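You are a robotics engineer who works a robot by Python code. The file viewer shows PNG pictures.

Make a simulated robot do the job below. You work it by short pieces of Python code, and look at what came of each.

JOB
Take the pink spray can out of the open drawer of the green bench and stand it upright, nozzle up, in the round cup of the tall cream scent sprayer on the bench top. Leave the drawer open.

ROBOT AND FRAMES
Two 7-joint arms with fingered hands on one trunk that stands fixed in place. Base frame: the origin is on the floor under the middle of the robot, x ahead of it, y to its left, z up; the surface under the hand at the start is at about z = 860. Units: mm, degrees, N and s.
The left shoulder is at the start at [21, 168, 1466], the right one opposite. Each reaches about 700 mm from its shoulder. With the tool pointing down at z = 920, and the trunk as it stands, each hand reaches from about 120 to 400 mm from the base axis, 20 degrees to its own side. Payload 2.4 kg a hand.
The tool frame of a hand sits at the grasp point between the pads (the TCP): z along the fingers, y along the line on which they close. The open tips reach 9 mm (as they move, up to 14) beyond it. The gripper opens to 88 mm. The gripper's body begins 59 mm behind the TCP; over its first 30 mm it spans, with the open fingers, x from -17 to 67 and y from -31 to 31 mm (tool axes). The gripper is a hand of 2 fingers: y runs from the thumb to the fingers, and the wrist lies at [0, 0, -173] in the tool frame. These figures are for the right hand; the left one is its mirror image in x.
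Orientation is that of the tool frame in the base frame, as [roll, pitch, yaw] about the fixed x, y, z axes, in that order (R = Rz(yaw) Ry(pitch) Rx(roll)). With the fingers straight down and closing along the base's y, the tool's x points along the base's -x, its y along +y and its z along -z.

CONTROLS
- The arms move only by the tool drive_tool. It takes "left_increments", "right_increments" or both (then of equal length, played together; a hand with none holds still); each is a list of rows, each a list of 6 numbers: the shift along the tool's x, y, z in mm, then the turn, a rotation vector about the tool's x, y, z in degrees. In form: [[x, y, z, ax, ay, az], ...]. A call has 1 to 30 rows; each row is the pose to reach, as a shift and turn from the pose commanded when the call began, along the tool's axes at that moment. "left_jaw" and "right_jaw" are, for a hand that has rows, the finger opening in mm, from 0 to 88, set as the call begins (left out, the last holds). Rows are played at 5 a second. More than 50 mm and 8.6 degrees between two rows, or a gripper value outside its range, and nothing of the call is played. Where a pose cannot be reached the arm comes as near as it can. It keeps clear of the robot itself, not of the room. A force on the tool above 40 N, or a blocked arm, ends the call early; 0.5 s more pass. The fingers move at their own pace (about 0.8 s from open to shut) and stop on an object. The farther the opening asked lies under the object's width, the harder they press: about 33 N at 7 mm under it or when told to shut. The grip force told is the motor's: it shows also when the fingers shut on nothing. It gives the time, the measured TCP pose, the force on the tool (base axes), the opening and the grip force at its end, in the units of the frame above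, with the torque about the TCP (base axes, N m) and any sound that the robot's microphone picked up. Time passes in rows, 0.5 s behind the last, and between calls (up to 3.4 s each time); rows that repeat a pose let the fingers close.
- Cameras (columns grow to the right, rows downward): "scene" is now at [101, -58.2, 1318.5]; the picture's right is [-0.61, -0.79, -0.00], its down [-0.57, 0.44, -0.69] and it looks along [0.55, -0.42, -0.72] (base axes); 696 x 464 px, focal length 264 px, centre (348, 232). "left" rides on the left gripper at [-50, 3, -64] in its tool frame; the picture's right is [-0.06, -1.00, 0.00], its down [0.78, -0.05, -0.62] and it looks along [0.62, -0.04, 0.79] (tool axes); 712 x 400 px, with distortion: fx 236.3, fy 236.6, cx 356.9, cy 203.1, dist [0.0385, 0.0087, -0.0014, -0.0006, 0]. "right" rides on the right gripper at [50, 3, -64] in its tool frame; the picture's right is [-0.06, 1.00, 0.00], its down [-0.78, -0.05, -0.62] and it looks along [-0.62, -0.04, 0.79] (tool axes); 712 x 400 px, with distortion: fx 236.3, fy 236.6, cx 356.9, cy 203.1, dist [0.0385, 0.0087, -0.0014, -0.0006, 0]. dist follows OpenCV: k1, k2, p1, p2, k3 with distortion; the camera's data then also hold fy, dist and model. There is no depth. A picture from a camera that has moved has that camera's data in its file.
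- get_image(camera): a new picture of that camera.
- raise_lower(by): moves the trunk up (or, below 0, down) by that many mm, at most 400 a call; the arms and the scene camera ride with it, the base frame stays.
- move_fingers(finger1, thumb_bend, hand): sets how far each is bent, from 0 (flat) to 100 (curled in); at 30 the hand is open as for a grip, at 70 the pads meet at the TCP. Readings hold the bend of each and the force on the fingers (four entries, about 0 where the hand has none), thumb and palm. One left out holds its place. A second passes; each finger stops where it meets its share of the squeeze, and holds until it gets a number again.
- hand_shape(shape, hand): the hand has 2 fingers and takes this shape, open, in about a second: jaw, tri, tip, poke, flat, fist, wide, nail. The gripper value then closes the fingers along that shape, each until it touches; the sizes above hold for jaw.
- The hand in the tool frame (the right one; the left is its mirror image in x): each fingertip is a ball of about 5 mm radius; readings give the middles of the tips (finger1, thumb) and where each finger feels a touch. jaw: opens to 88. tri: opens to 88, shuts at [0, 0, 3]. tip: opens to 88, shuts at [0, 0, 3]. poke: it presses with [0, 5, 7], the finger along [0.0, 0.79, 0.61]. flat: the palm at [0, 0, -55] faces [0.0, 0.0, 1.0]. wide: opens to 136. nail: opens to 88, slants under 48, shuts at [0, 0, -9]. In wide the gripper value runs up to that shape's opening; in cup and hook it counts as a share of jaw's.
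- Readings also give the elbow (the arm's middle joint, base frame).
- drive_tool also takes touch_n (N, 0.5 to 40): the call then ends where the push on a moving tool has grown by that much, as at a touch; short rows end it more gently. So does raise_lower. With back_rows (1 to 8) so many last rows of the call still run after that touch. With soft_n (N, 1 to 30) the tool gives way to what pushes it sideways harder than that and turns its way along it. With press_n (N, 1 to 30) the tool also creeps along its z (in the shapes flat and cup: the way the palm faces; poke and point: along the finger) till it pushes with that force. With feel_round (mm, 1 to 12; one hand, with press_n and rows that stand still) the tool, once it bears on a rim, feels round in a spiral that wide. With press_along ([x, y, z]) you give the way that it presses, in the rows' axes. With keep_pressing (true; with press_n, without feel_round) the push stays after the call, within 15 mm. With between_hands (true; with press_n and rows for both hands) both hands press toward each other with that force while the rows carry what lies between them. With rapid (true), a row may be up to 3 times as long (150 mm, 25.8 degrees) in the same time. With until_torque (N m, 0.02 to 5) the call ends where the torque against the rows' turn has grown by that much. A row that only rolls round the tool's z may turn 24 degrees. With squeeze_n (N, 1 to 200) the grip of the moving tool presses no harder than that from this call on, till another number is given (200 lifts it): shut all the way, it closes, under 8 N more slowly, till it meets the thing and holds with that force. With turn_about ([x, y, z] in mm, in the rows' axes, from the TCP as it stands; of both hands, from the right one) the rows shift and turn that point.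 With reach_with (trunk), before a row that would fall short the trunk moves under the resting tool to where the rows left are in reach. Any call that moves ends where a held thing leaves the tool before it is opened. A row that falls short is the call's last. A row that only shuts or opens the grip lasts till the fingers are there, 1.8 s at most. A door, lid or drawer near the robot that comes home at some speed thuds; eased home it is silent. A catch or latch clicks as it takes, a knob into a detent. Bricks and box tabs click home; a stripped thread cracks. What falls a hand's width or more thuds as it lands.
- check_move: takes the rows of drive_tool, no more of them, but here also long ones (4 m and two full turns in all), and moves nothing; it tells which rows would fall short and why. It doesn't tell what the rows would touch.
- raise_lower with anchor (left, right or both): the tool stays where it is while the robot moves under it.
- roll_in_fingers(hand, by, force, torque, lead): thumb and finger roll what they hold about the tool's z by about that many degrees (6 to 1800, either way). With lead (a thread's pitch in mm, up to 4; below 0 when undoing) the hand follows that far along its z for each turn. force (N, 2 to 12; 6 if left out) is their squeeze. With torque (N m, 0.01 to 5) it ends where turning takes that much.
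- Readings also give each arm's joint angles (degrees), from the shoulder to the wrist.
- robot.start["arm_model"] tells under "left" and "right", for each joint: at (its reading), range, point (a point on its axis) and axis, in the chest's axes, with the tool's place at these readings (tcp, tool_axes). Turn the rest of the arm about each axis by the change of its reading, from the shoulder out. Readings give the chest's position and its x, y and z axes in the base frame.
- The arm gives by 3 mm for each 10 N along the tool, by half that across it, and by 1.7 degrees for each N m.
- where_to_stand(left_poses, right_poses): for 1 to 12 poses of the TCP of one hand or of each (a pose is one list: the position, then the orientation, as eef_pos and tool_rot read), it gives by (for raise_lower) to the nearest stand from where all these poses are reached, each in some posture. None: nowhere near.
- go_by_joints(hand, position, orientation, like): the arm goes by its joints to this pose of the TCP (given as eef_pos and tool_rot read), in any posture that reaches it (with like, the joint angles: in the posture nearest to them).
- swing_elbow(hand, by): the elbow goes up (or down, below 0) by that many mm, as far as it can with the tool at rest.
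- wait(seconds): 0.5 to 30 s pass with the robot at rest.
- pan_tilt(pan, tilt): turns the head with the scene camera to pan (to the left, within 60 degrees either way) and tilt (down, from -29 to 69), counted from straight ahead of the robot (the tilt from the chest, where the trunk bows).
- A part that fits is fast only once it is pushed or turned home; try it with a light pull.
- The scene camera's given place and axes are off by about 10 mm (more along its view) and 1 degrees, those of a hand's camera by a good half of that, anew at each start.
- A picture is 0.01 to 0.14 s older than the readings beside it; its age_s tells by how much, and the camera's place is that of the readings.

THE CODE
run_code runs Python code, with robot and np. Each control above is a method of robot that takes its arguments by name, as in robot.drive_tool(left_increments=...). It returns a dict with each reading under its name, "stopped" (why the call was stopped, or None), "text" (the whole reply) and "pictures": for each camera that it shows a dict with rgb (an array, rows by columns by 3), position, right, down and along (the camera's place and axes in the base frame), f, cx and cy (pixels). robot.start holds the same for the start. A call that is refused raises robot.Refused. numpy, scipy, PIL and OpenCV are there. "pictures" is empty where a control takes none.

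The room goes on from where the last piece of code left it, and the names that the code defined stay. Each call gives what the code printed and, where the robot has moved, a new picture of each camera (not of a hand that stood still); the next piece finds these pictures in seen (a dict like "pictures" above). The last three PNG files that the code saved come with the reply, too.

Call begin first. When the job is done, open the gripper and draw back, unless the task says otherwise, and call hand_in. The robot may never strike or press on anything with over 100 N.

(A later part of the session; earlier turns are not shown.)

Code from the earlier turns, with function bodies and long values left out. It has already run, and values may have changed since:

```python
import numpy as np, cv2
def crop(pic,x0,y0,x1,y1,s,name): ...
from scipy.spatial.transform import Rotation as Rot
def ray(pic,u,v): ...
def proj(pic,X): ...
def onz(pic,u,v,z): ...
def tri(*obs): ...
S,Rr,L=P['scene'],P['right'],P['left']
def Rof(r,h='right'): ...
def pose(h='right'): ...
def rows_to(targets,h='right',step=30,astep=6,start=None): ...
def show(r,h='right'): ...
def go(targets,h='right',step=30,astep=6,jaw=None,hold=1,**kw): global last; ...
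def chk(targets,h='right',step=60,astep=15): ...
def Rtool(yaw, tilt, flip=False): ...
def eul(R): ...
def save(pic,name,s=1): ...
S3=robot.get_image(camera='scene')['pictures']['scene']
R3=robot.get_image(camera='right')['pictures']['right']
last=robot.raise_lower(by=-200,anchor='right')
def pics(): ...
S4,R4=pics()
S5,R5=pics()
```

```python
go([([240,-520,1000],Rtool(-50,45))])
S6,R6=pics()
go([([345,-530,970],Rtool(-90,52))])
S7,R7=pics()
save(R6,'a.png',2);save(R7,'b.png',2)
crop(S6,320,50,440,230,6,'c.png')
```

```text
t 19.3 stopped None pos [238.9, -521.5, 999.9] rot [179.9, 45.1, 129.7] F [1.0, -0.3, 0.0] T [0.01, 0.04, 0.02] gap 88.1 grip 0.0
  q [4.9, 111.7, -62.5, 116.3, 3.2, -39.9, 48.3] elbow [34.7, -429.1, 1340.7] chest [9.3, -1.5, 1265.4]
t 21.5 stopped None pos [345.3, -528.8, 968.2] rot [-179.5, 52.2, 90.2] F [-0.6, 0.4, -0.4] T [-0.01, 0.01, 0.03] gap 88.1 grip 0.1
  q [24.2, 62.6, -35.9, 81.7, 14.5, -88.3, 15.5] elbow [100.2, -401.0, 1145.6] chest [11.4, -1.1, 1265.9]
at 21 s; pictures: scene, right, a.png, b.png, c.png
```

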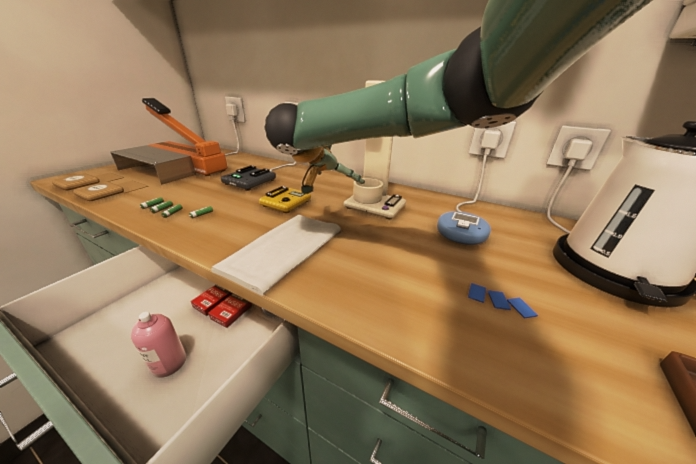

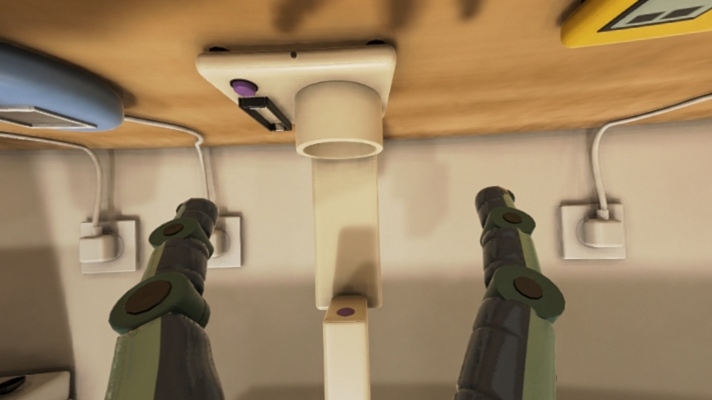

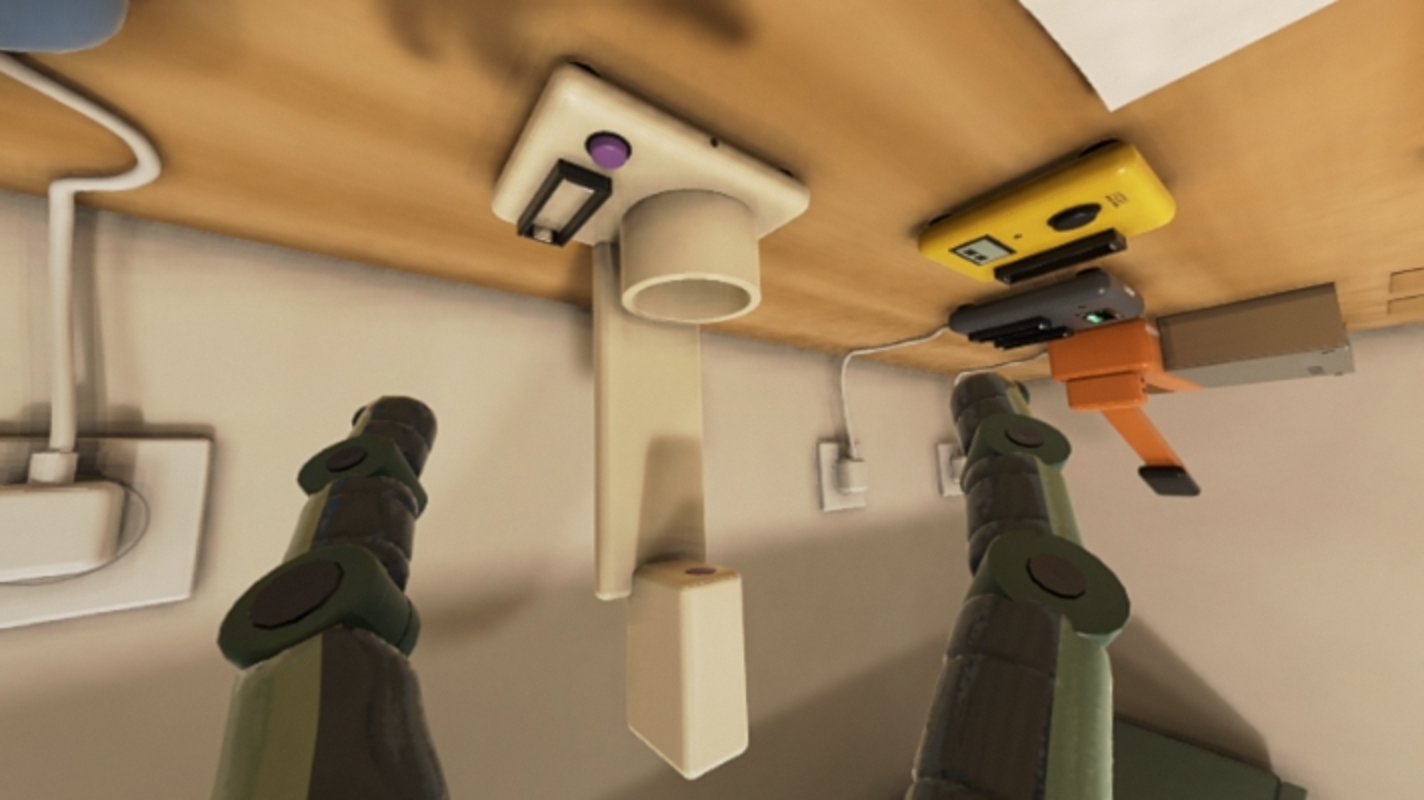

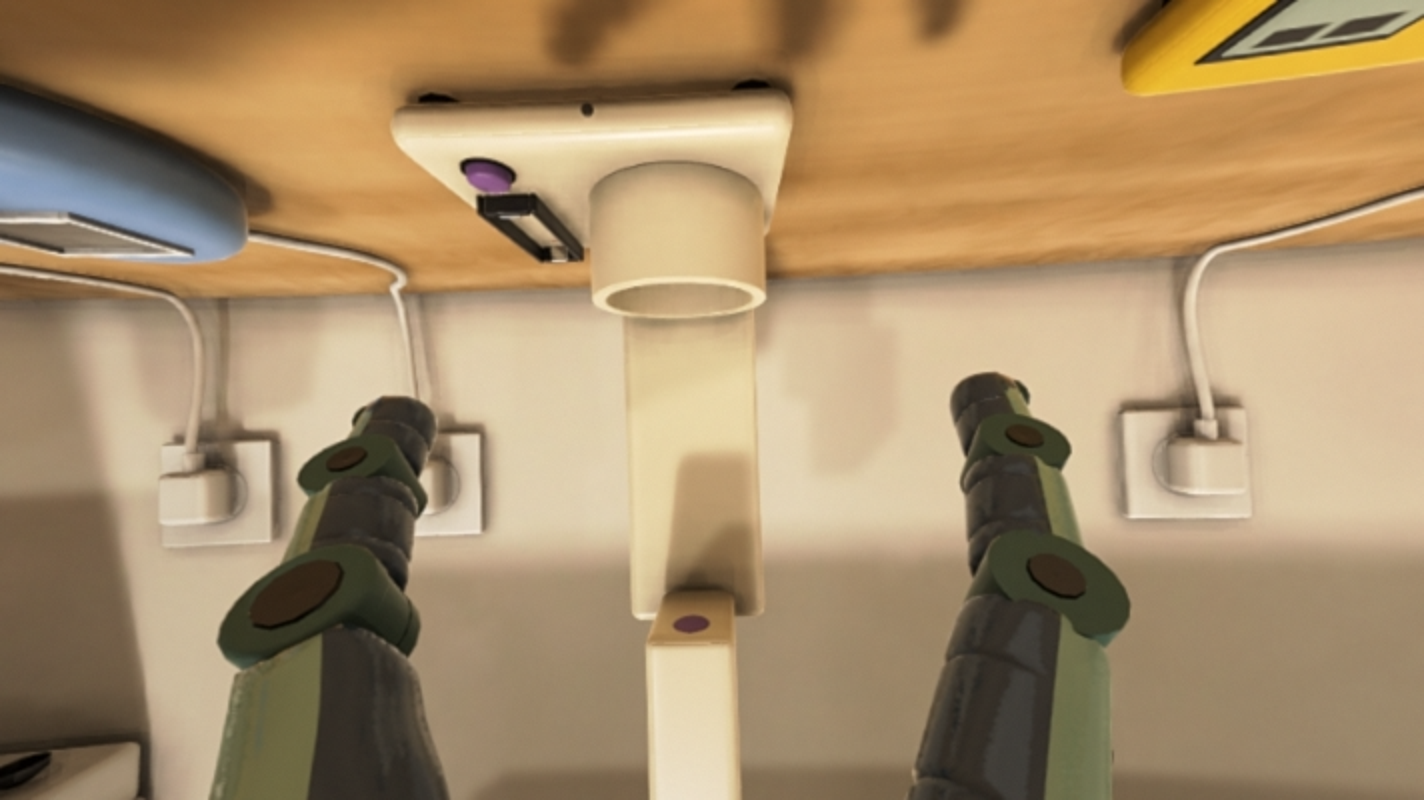

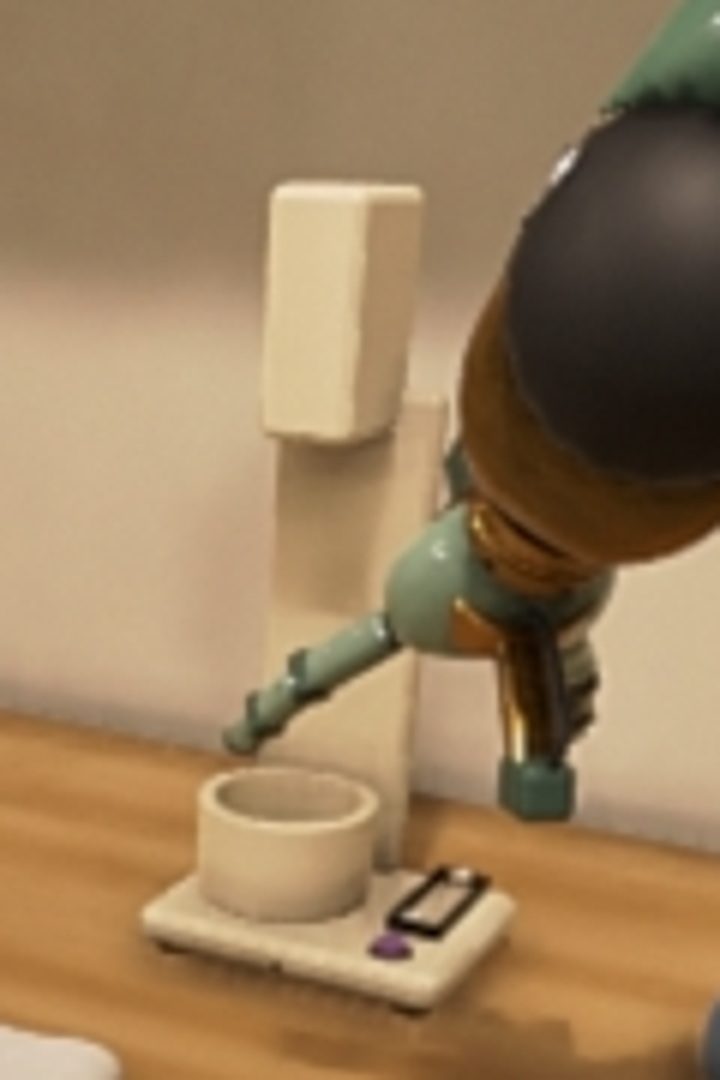

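```python
def h(U,V,s=2,x0=0,y0=0): return (x0+(U+.5)/s-.5,y0+(V+.5)/s-.5)
F={
'led':[(R5,*h(639,272)),(R6,*h(714,143)),(R7,*h(587,110)),(Rr,*h(655,411,4,0,20))],
'button':[(R5,*h(577,305)),(R6,*h(609,152)),(R7,*h(488,177)),(Rr,*h(453,258,4,0,20))],
'headdot':[(R5,*h(685,610)),(R6,*h(700,571)),(R7,*h(691,623))],
'headFL':[(R5,*h(655,618)),(R6,*h(682,586)),(R7,*h(648,645))],
'headFR':[(R5,*h(721,616)),(R6,*h(741,574)),(R7,*h(736,643))],
'headTL':[(R5,*h(654,796)),(R6,*h(690,778))],
'cup':[(R5,*h(687,380)),(R6,*h(691,298)),(R7,*h(679,297)),(Rr,*h(348,555,4,0,20))],
'sock1':[(R5,*h(507,603)),(R6,*h(191,597)),(R7,*h(484,532))],
'sock2':[(R5,*h(1170,590)),(R6,*h(864,507)),(R7,*h(1251,517))],
'test':[(R5,*h(1052,172)),(R6,*h(1075,218)),(Rr,269,240),(R3,55,200)],
'nozzle':[(R3,*h(474,612,9,330,90)),(S3,182,388),(S4,144.5,316),(S,284.5,257)],
}
for k,v in F.items(): print(k,tri(*v))
crop(S7,115,295,205,390,9,'a.png')
crop(R7,270,60,410,180,8,'b.png')
crop(R6,290,80,400,180,8,'c.png')
```

```text
led (array([ 306.7, -600.2,  877.8]), [1.7, 0.8, 2.7, 4.1])
button (array([ 266.6, -615.2,  888.9]), [1.7, 1.1, 2.4, 4.6])
headdot (array([ 324.2, -649.8, 1062.1]), [1.5, 1.3, 1.3])
headFL (array([ 308.1, -640.3, 1064.9]), [0.5, 2.0, 1.7])
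headFR (array([ 343.6, -641.6, 1065.7]), [0.4, 1.6, 1.8])
headTL (array([ 308.5, -640.9, 1141.1]), [1.6, 1.6])
cup (array([ 327. , -653.9,  924.4]), [1.1, 1.6, 1.9, 2.6])
sock1 (array([ 133. , -843.4, 1068.7]), [2.8, 3.3, 0.9])
sock2 (array([ 741.5, -853.3, 1076.9]), [2.1, 1.7, 3.2])
test (array([ 488. , -531.8,  891.5]), [2.3, 1.0, 3.1, 0.7])
nozzle (array([ 501.8, -184. ,  822.5]), [12.5, 5.9, 2.6, 5.5])
at 21 s; pictures: a.png, b.png, c.png
```

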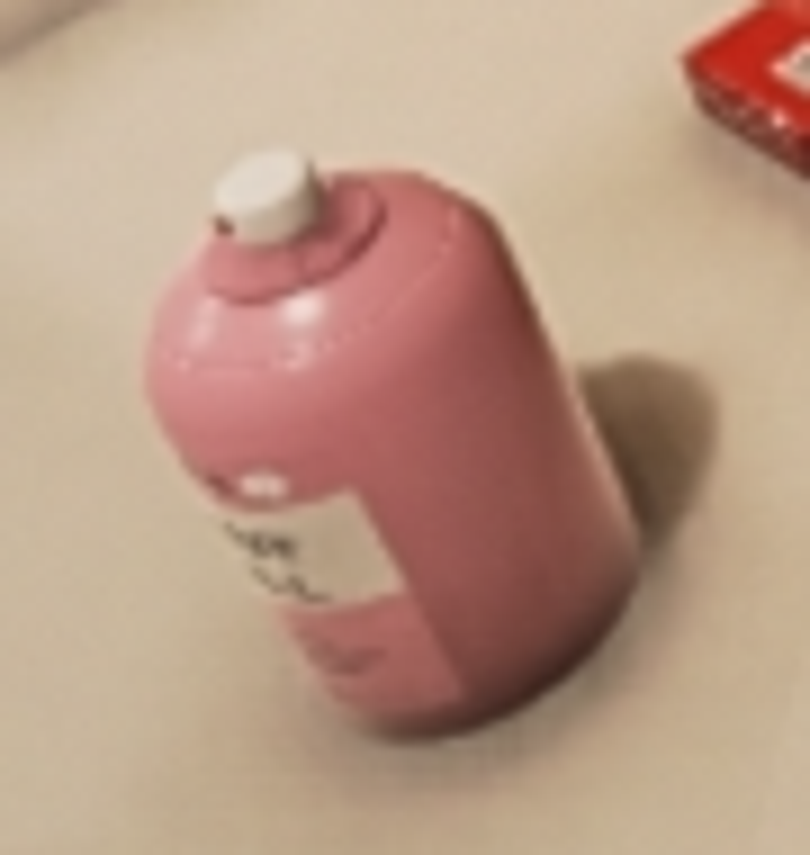

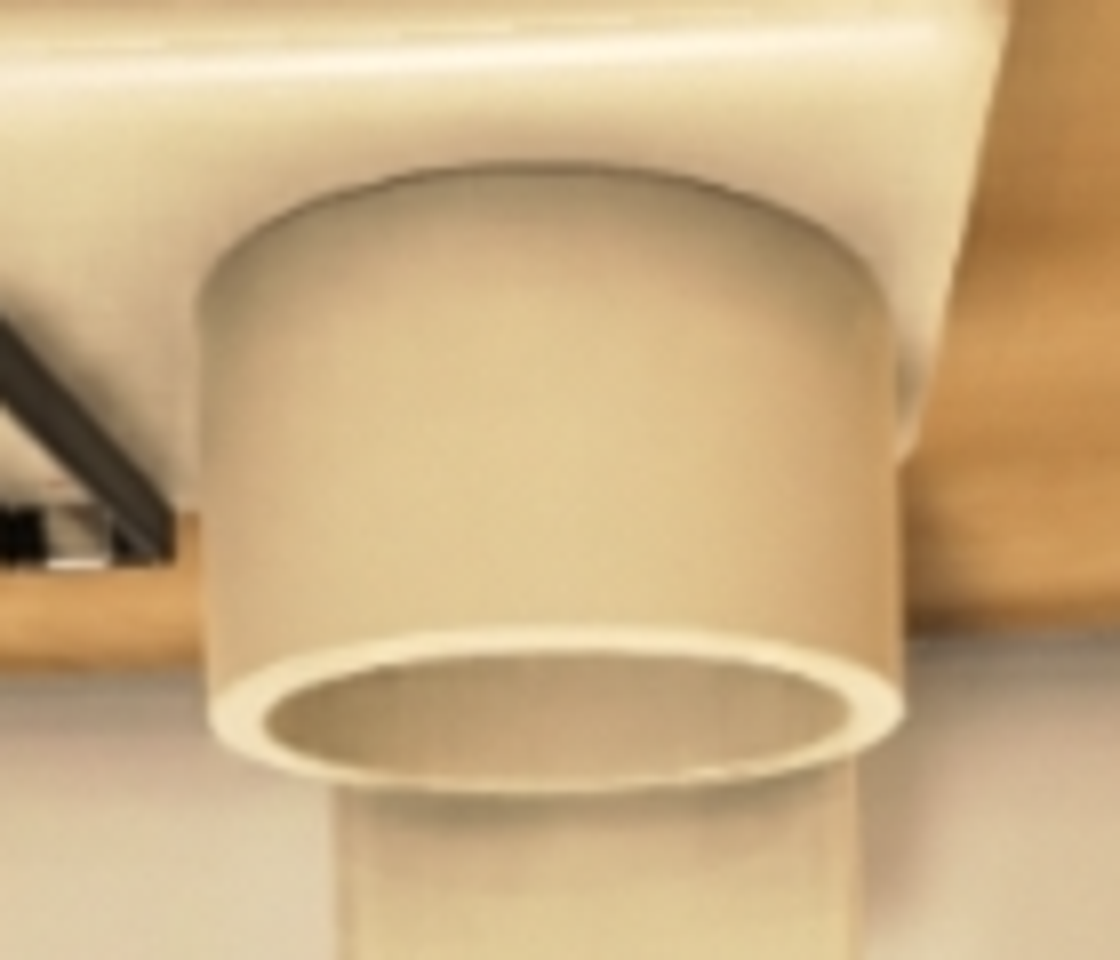

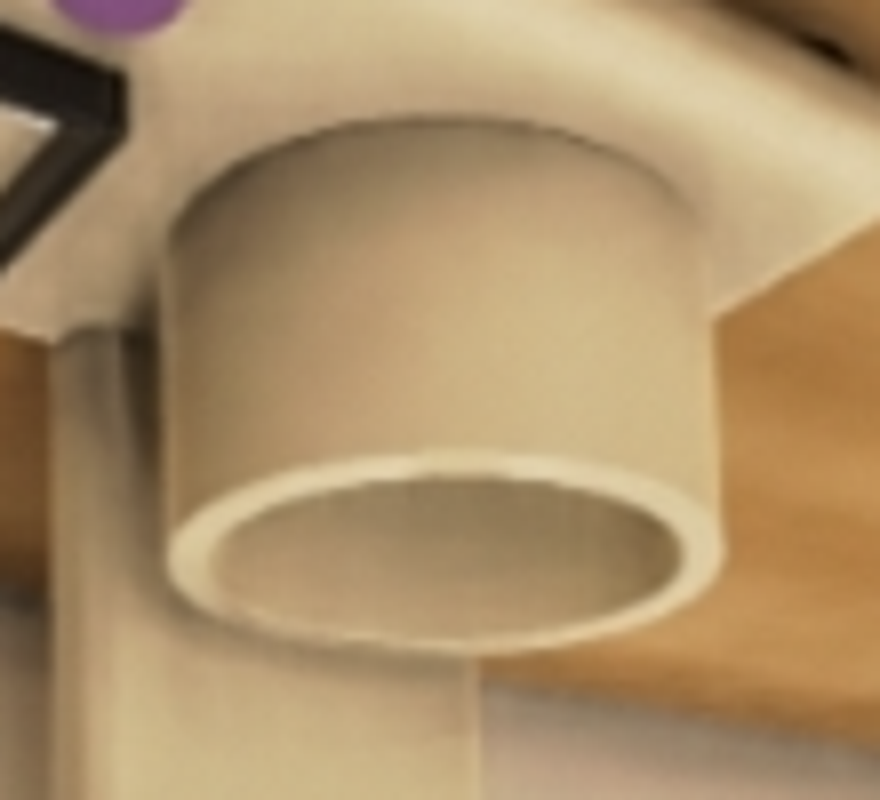

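```python
go([([350,-420,1000],Rtool(-70,45)),([440,-190,950],Rtool(0,25))],astep=6)
S8,R8=pics()
save(R8,'a.png',2)
```

```text
t 25.9 stopped None pos [437.5, -189.2, 953.0] rot [180.0, 25.3, -179.9] F [0.5, -0.7, 0.1] T [-0.02, 0.01, 0.01] gap 88.1 grip 0.1
  q [38.1, 45.2, -50.2, 102.9, 37.5, -75.4, -44.9] elbow [163.2, -347.5, 1110.0] chest [11.2, -0.1, 1264.9]
at 26 s; pictures: scene, right, a.png
```

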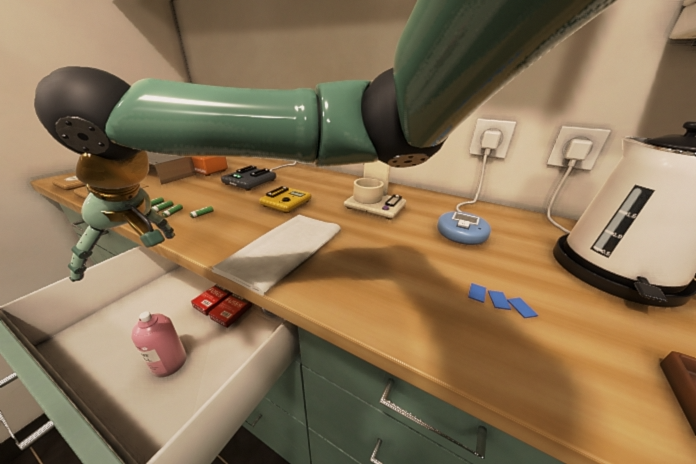

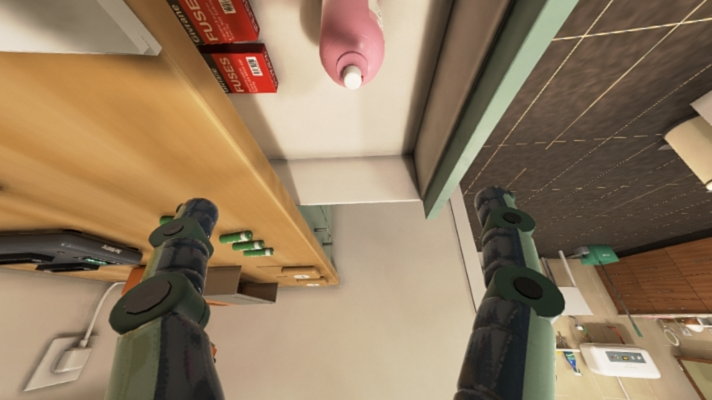

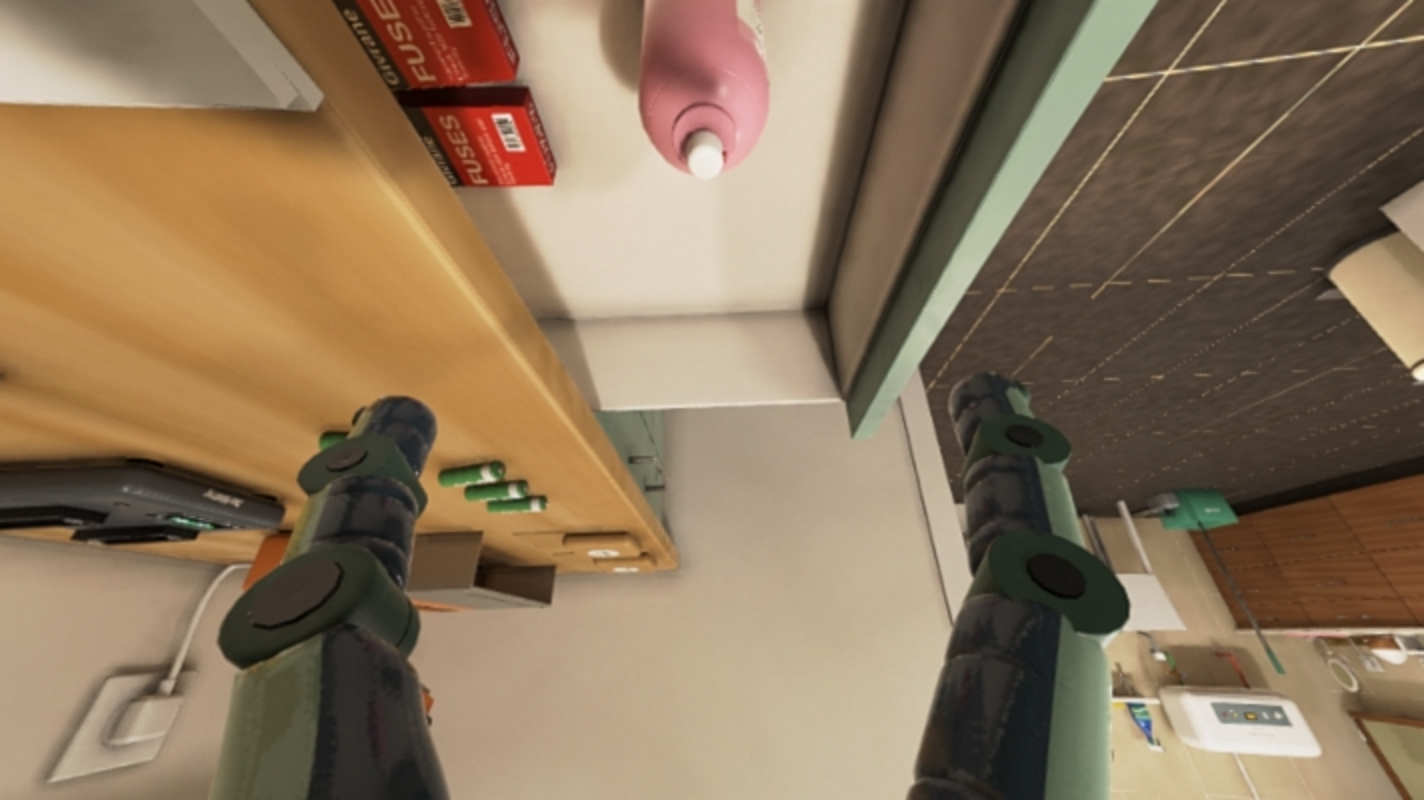

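```python
print(tri((R8,*h(706,163)),(R3,*h(474,612,9,330,90))))
go([([410,-180,950],Rtool(0,30))])
last=robot.raise_lower(by=-90); show(last)
S9,R9=pics()
save(R9,'a.png',2)
```

```text
(array([ 497.5, -192.7,  812.3]), [0.1, 0.1])
t 26.7 stopped None pos [409.4, -179.9, 949.5] rot [179.7, 29.9, 180.0] F [-0.5, -0.5, 0.3] T [0.01, 0.01, 0.02] gap 88.1 grip 0.1
  q [31.9, 48.5, -50.6, 112.2, 29.9, -73.2, -37.8] elbow [140.3, -356.8, 1104.6] chest [11.2, -0.0, 1264.9]
t 28.4 stopped None pos [410.1, -180.2, 858.0] rot [179.7, 29.9, 180.0] F [-0.4, 0.6, -0.2] T [0.01, -0.01, 0.0] gap 88.1 grip 0.1
  q [31.7, 49.0, -49.4, 114.0, 29.0, -73.8, -37.5] elbow [143.0, -358.7, 1012.8] chest [17.9, -0.1, 1176.1]
at 28 s; pictures: scene, right, left, a.png
```

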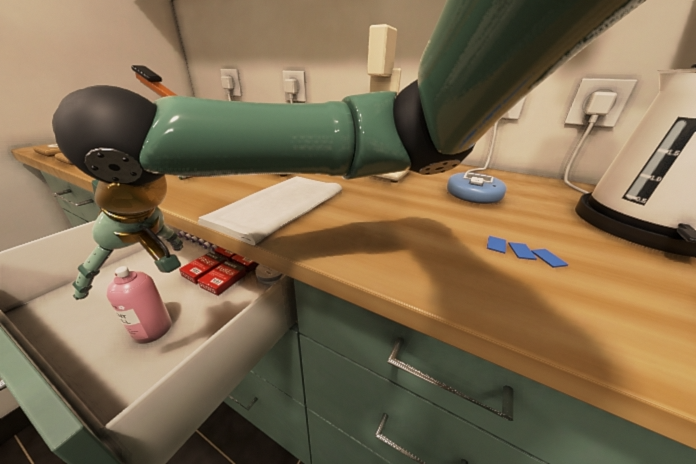

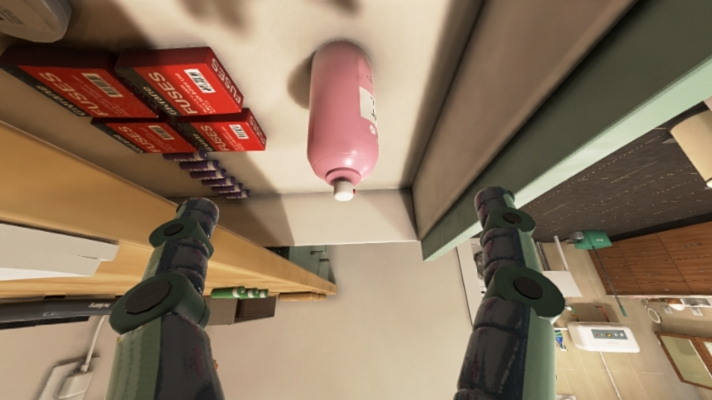

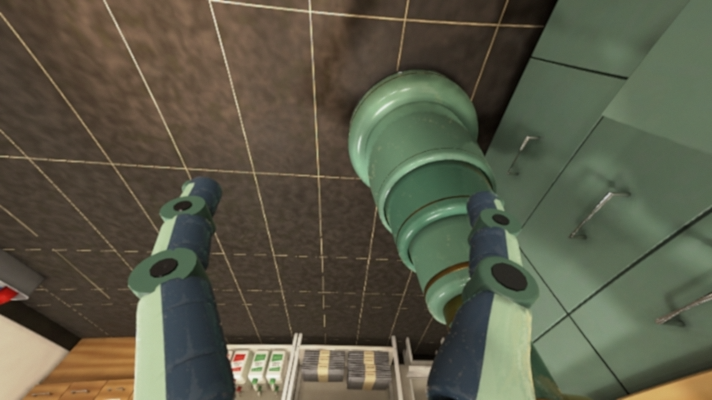

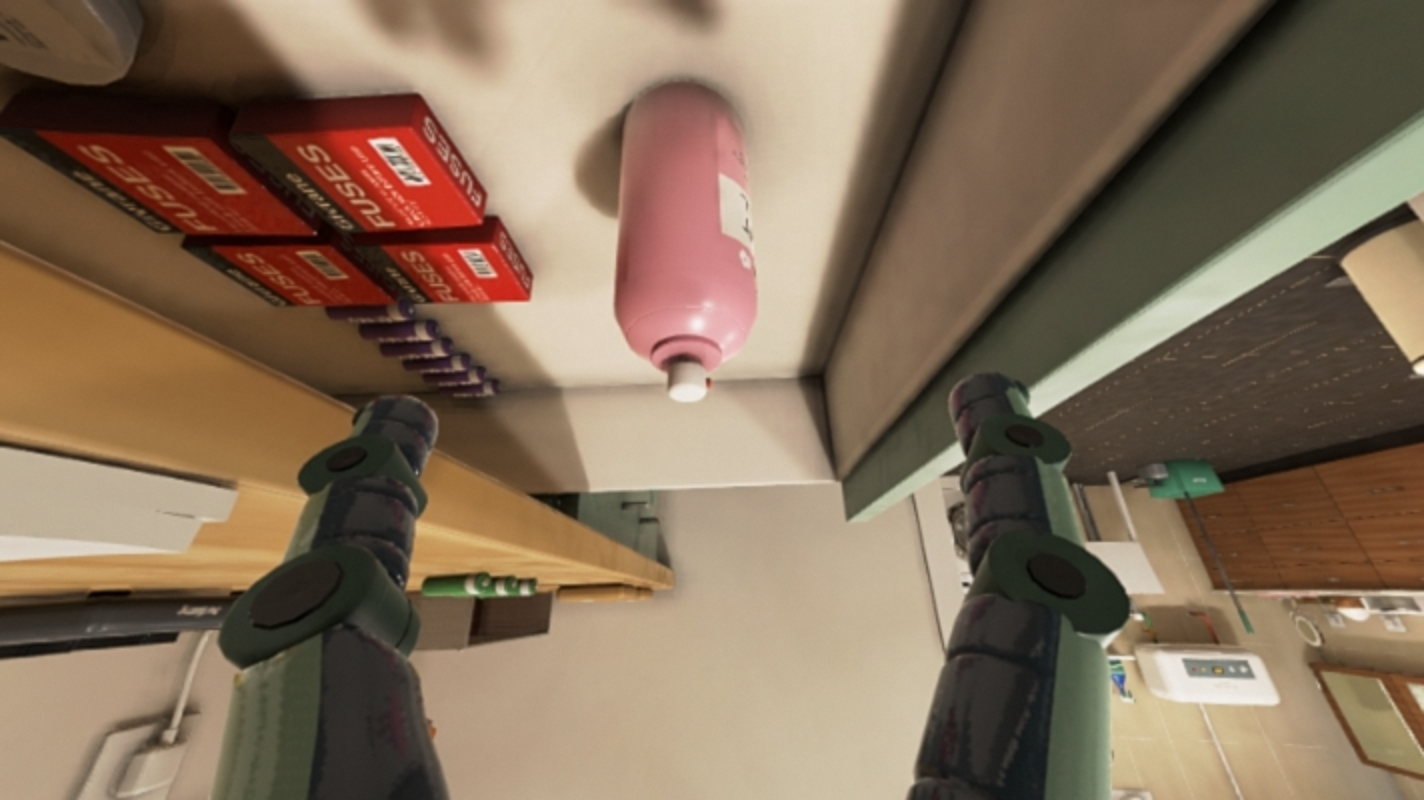

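```python
from scipy.optimize import least_squares
crop(R9,290,30,400,210,6,'a.png')
F2={k:v for k,v in F.items() if k not in('nozzle','cup')}
F2['nozzle']=[(R3,*h(474,612,9,330,90)),(R8,*h(706,163)),(R9,*h(688,393))]
F2['floorc']=[(R8,*h(824,309)),(R9,*h(823,375)),(R3,413,230)]
F2['green']=[(R8,*h(852,438)),(R9,*h(846,522)),(R3,439,282.5)]
F2['barc']=[(R8,*h(509,133)),(R9,*h(478,263)),(R3,311,160)]
F2['fusec']=[(R8,*h(553,184)),(R9,*h(530,300)),(R3,321.5,177)]
def corr(pic,m):
    Rc=np.stack([pic['right'],pic['down'],pic['along']],1)
    R2=Rc@Rot.from_rotvec(m[3:],degrees=True).as_matrix()
    q=dict(pic);q['position']=pic['position']+Rc@m[:3];q['right'],q['down'],q['along']=R2.T
    return q
keys=list(F2)
x0=np.concatenate([np.zeros(6)]+[tri(*F2[k])[0] for k in keys])
def res(x):
    m=x[:6];out=list(m[:3]/4)+list(m[3:]/0.6)
    for i,k in enumerate(keys):
        for p,u,v in F2[k]:
            out+=list((proj(corr(p,m),x[6+3*i:9+3*i])[0]-[u,v])/0.8)
    return np.array(out)
sol=least_squares(res,x0,loss='soft_l1');M=sol.x[:6]
print('mount',M.round(2),'rms',np.sqrt(np.mean(res(x0)**2)),np.sqrt(np.mean(sol.fun**2)))
for i,k in enumerate(keys):print(k,sol.x[6+3*i:9+3*i].round(1))
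# fingertips check
p0,R0=pose()
for t in last['right_fingertips']:
    X=p0+R0.apply(t);print(t,proj(R9,X),proj(corr(R9,M),X))
```

```text
mount [ 3.46 -3.44  2.91  0.64  0.43 -0.64] rms 2.0161135908671284 1.0587703315126862
led [ 310.  -599.3  872.2]
button [ 270.1 -615.5  883.2]
headdot [ 331.6 -649.3 1055.2]
headFL [ 315.3 -640.  1058.3]
headFR [ 350.3 -640.1 1058.4]
headTL [ 316.3 -639.4 1133.6]
sock1 [ 141.8 -846.8 1062.7]
sock2 [ 741.  -841.9 1062.6]
test [ 489.1 -527.2  884.8]
nozzle [ 488.8 -188.1  817.2]
floorc [743.9 -85.2 689.1]
green [748.4 -77.7 825.7]
barc [ 540.3 -305.3  712.4]
fusec [ 575.1 -291.8  712. ]
[-0.8, 49.1, 4.5] [[497.2967703  184.98218577]] [[489.51531866 198.70281704]]
[-0.5, -50.5, 3.8] [[219.92350869 199.53631128]] [[202.12442154 210.15485638]]
at 28 s; pictures: a.png
```

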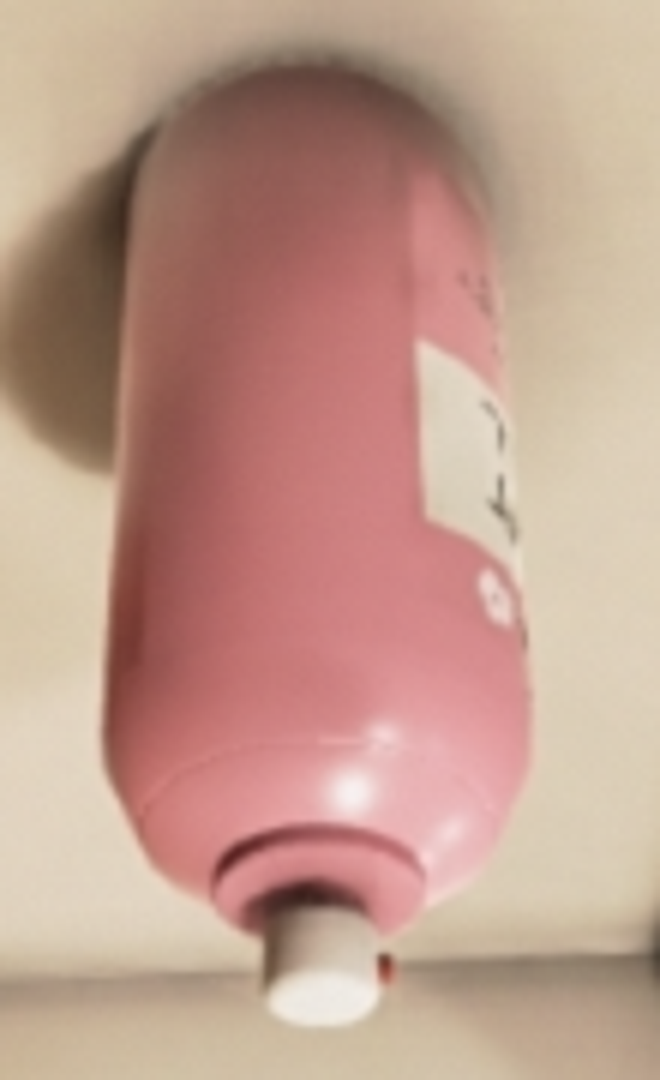

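```python
C=lambda p:corr(p,M)
def linedist(o,d,c):
    n=np.array([-d[1],d[0]]);n/=np.linalg.norm(n);return n@(np.array(c)-o[:2])
c=np.array([488.8,-188.1])
for U,V in [(125,300),(113,500),(103,700),(505,300),(520,520),(531,700)]:
    o,d=ray(C(R9),*h(U,V,6,290,30));print(round(linedist(o,d,c),1),end=' ')
print()
def hitcyl(p,u,v,c,r):
    o,d=ray(p,u,v);a=d[:2]@d[:2];b=2*d[:2]@(o[:2]-c);cc=(o[:2]-c)@(o[:2]-c)-r*r
    t=(-b-np.sqrt(b*b-4*a*cc))/2/a;return (o+t*d).round(1)
print('bottom',hitcyl(C(R9),*h(315,65,6,290,30),c,26),'shoulder',hitcyl(C(R9),*h(315,630,6,290,30),c,26))
def circ(c,r,z,n=360):
    t=np.linspace(0,2*np.pi,n);return np.stack([c[0]+r*np.cos(t),c[1]+r*np.sin(t),np.full(n,z)],1)
obs=[(R7,8,270,60,{'o':[(210,715),(905,705),(555,627),(560,795),(300,657),(800,650),(300,772),(800,768)],'i':[(263,720),(852,712),(560,652)],'b':[(545,165),(300,215),(800,218)]}),
(R6,8,290,80,{'o':[(167,555),(726,545),(445,450),(450,652)],'i':[(212,560),(683,555),(445,476)],'b':[(435,118),(250,165),(620,155)]}),
(Rr,4,0,20,{'o':[(151,480),(240,422),(545,620),(460,688)],'i':[(184,485),(245,446),(521,630),(455,672)],'b':[(648,550)]})]
def rc(x):
    out=[]
    for p,s,a,b,dd in obs:
        for k,pts in dd.items():
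            r,z={'o':(x[3],x[2]),'i':(x[4],x[2]),'b':(x[3],x[5])}[k]
            pr=proj(C(p),circ(x[:2],r,z,2000))
            for U,V in pts: out.append(np.min(np.linalg.norm(pr-h(U,V,s,a,b),axis=1)))
    return np.array(out)
s2=least_squares(rc,[331,-650,918,35,30,880],diff_step=1e-4,loss='soft_l1');print(s2.x.round(1),s2.fun.round(1))
```

```text
27.5 27.6 27.4 -27.2 -27.1 -26.9 
bottom [ 462.9 -185.8  694.1] shoulder [ 462.9 -186.4  784.4]
[ 332.  -649.3  920.8   36.    30.6  881.6] [0.3 0.2 0.3 0.3 0.3 0.2 0.3 0.3 0.1 0.3 0.7 0.1 1.  0.3 0.2 0.1 1.4 0.7
 0.1 0.3 0.5 0.9 0.1 0.5 0.  0.3 0.  0.2 0.5 0.2 0.2 0.3 0.6]
at 28 s; pictures: none, as the robot has not moved
```

```python
Rg=Rtool(-8,50)
can=np.array([488.8,-188.0]);zg=760
G=np.array([*can,zg]);zt=Rg.apply([0,0,1])
chk([(G-90*zt,Rg),(G,Rg)])
go([(G-100*zt+[0,0,10],Rg)],step=15,astep=4,jaw=54)
print(last['right_fingertips'],last['right_bend'])
S10,R10=pics()
crop(S10,30,120,300,400,4,'a.png')
```

```text
4 every row is in reach
right fingertips at the last pose, as now bent (base frame): [[499.0, -140.0, 759.0], [485.0, -238.0, 760.0]]
t 30.0 stopped None pos [412.7, -179.2, 835.7] rot [-179.5, 50.1, 172.4] F [0.2, -0.2, 0.5] T [0.04, 0.02, 0.01] gap 53.6 grip 0.0
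  q [19.6, 44.3, -50.4, 112.7, -7.0, -65.1, -18.9] elbow [110.2, -339.9, 981.6] chest [17.8, 0.1, 1176.0]
[[0.1, 31.8, 4.7], [-0.3, -33.3, 3.2]] [46.0, 47.0]
at 30 s; pictures: scene, right, a.png
```

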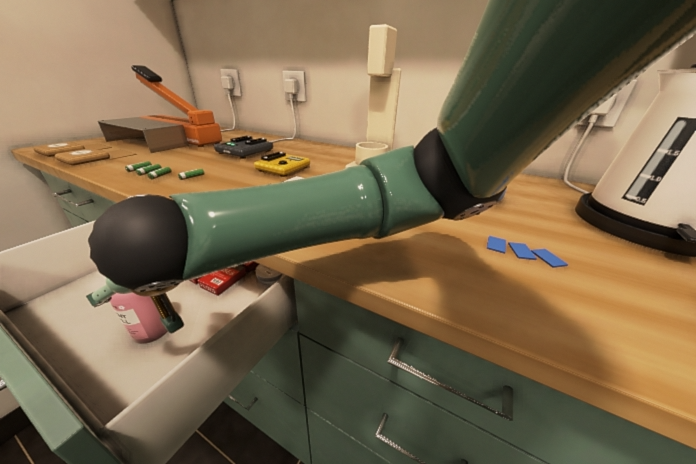

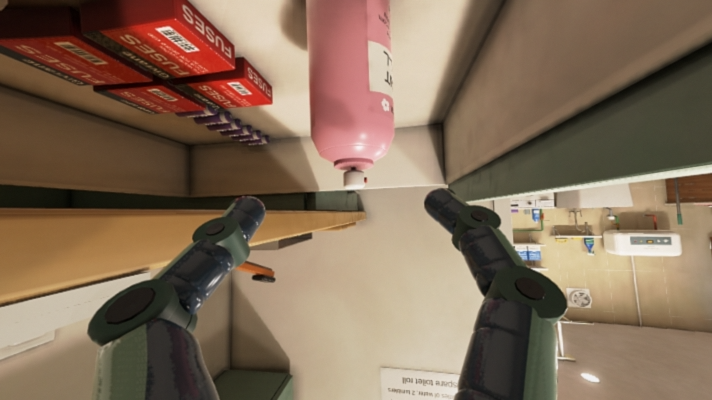

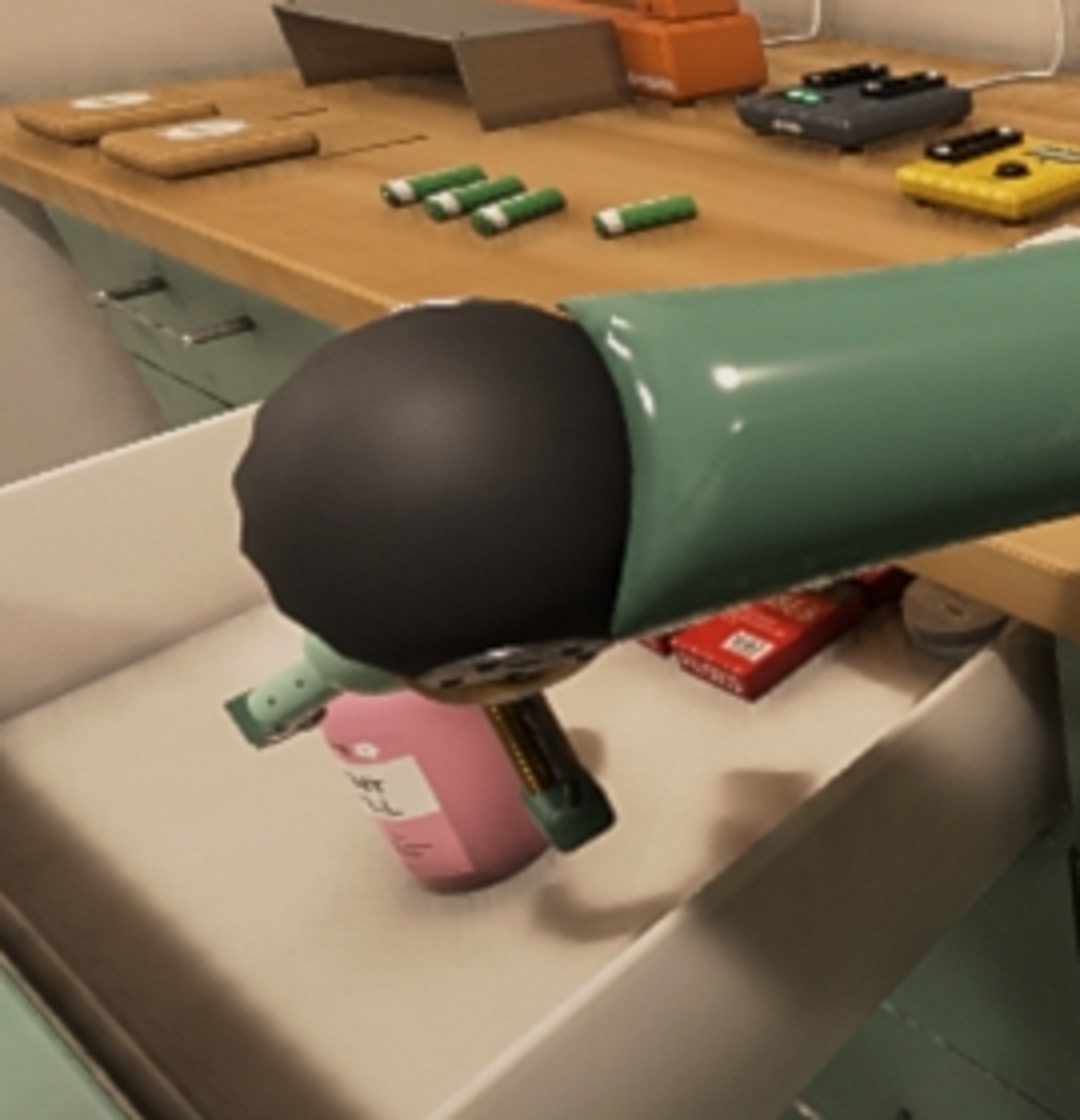

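```python
def pinkedges(pic,v,u0,u1):
    row=np.asarray(pic['rgb'])[v,u0:u1].astype(float)
    return row
print(tri((C(R10),355,186),(C(R9),*h(688,393)),(C(R8),*h(706,163))))
for u,v in [(310,100),(394.5,100)]:
    o,d=ray(C(R10),u,v);print(round(linedist(o,d,can),1))
last=robot.swing_elbow(hand='right',by=60);show(last)
go([([425,-179.2,835],Rg)],jaw=88,step=10,hold=3)
go([([455,-183.3,812],Rg)],step=8,touch_n=6)
S11,R11=pics()
for u,v in [(310,100),(394.5,100)]:pass
crop(S11,30,120,330,420,3.5,'a.png')
```

```text
(array([ 489.3, -188.5,  816.9]), [0.5, 0.5, 0.1])
28.3
-26.7
t 31.2 stopped None pos [413.0, -179.2, 835.8] rot [-179.5, 50.1, 172.4] F [0.6, 0.1, -0.6] T [-0.01, 0.0, -0.02] gap 53.6 grip 0.0
  q [47.1, 51.8, -85.7, 112.8, -3.6, -67.2, 4.0] elbow [168.3, -360.2, 1036.6] chest [18.2, -0.0, 1175.8]
t 32.3 stopped None pos [424.5, -177.1, 834.6] rot [179.9, 49.9, 171.8] F [-0.2, -0.1, 0.1] T [0.0, 0.02, 0.0] gap 88.0 grip 0.1
  q [47.7, 50.7, -84.9, 110.2, -2.3, -65.4, 3.2] elbow [171.1, -359.1, 1041.0] chest [18.2, -0.0, 1175.8]
t 34.3 stopped None pos [453.7, -184.4, 811.6] rot [179.9, 49.9, 171.8] F [-0.2, -0.3, 0.3] T [0.01, 0.02, 0.01] gap 88.0 grip 0.2
  q [48.1, 46.6, -84.4, 99.0, -1.9, -58.2, 2.6] elbow [180.2, -344.0, 1031.4] chest [18.4, -0.0, 1175.8]
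at 34 s; pictures: scene, right, a.png
```

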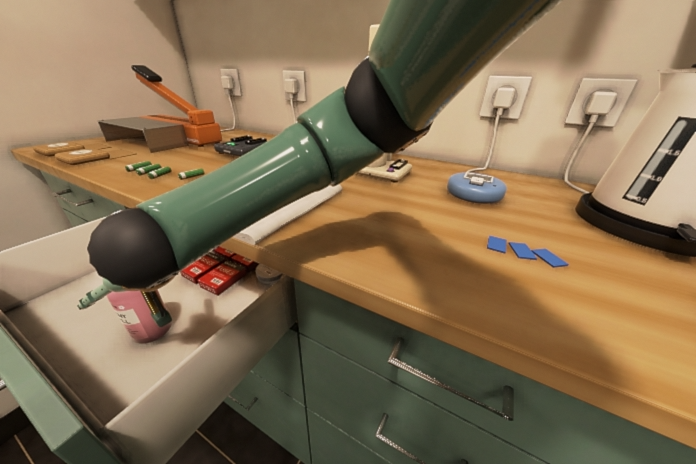

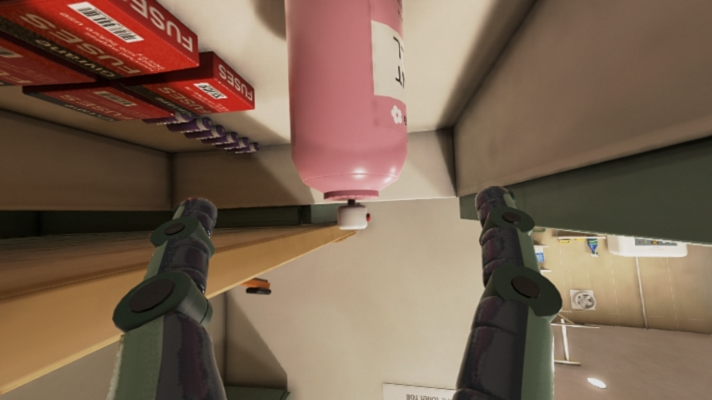

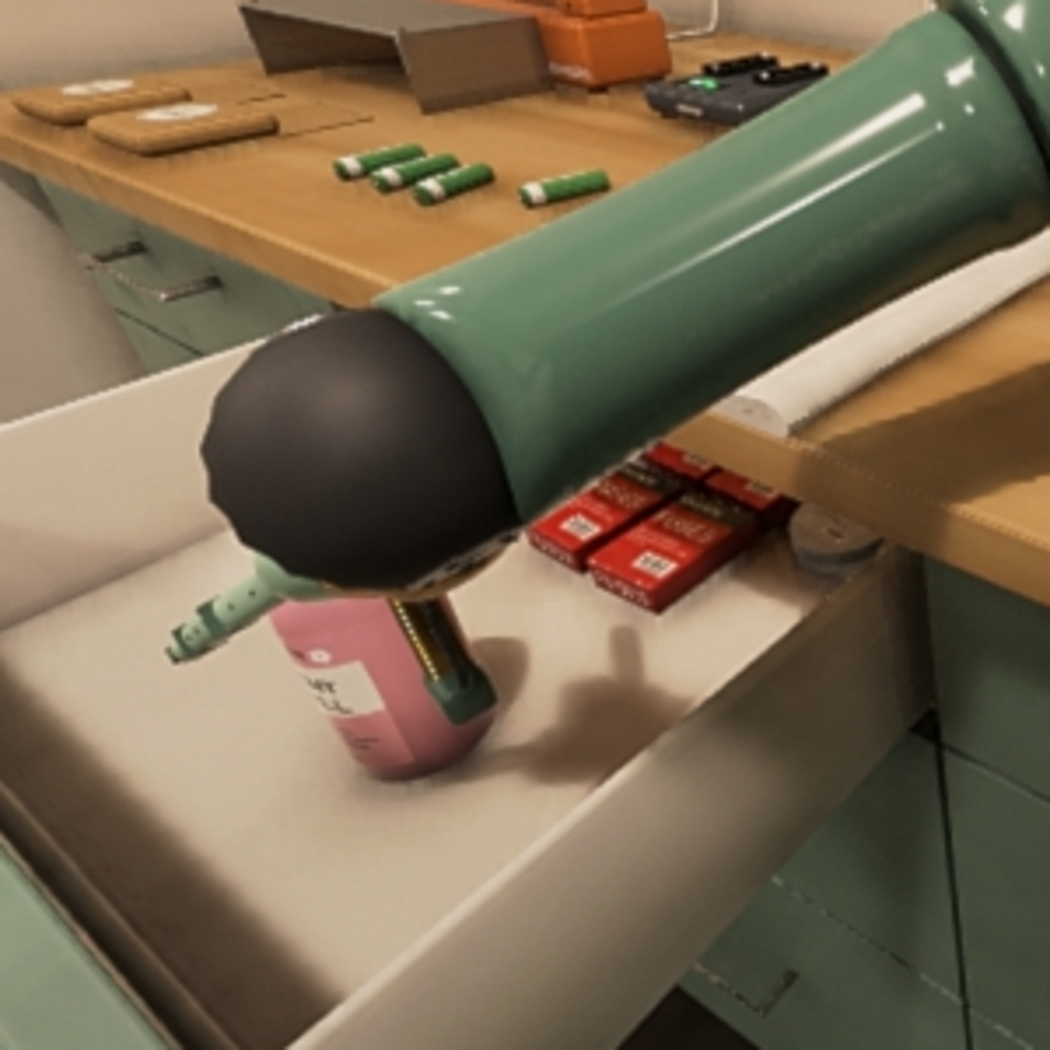

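```python
print(tri((C(R11),353.5,228.5),(C(R10),355,186),(C(R9),*h(688,393)),(C(R8),*h(706,163))))
for u,v in [(290,100),(405,100)]:
    o,d=ray(C(R11),u,v);print(round(linedist(o,d,can),1))
can=np.array([489.3,-188.3])
G=np.array([*can,762])-Rg.apply([0,-0.7,3.5])
print(G)
go([([472,-185.5,792],Rg),(G,Rg)],step=6,touch_n=4,hold=2)
S12,R12=pics()
crop(S12,30,170,280,420,4,'a.png')
```

```text
(array([ 488. , -187.8,  818.1]), [1.9, 1.4, 0.5, 0.7])
25.7
-27.9
[ 486.74235844 -187.23366762  764.24975663]
t 37.1 stopped None pos [488.5, -187.2, 765.5] rot [179.9, 49.9, 171.8] F [0.4, 0.2, -0.6] T [0.02, -0.01, -0.01] gap 88.0 grip 0.0
  q [46.8, 37.6, -83.9, 78.8, -4.7, -46.9, 4.0] elbow [194.6, -305.8, 1010.2] chest [18.4, 0.1, 1175.8]
at 37 s; pictures: scene, right, a.png
```

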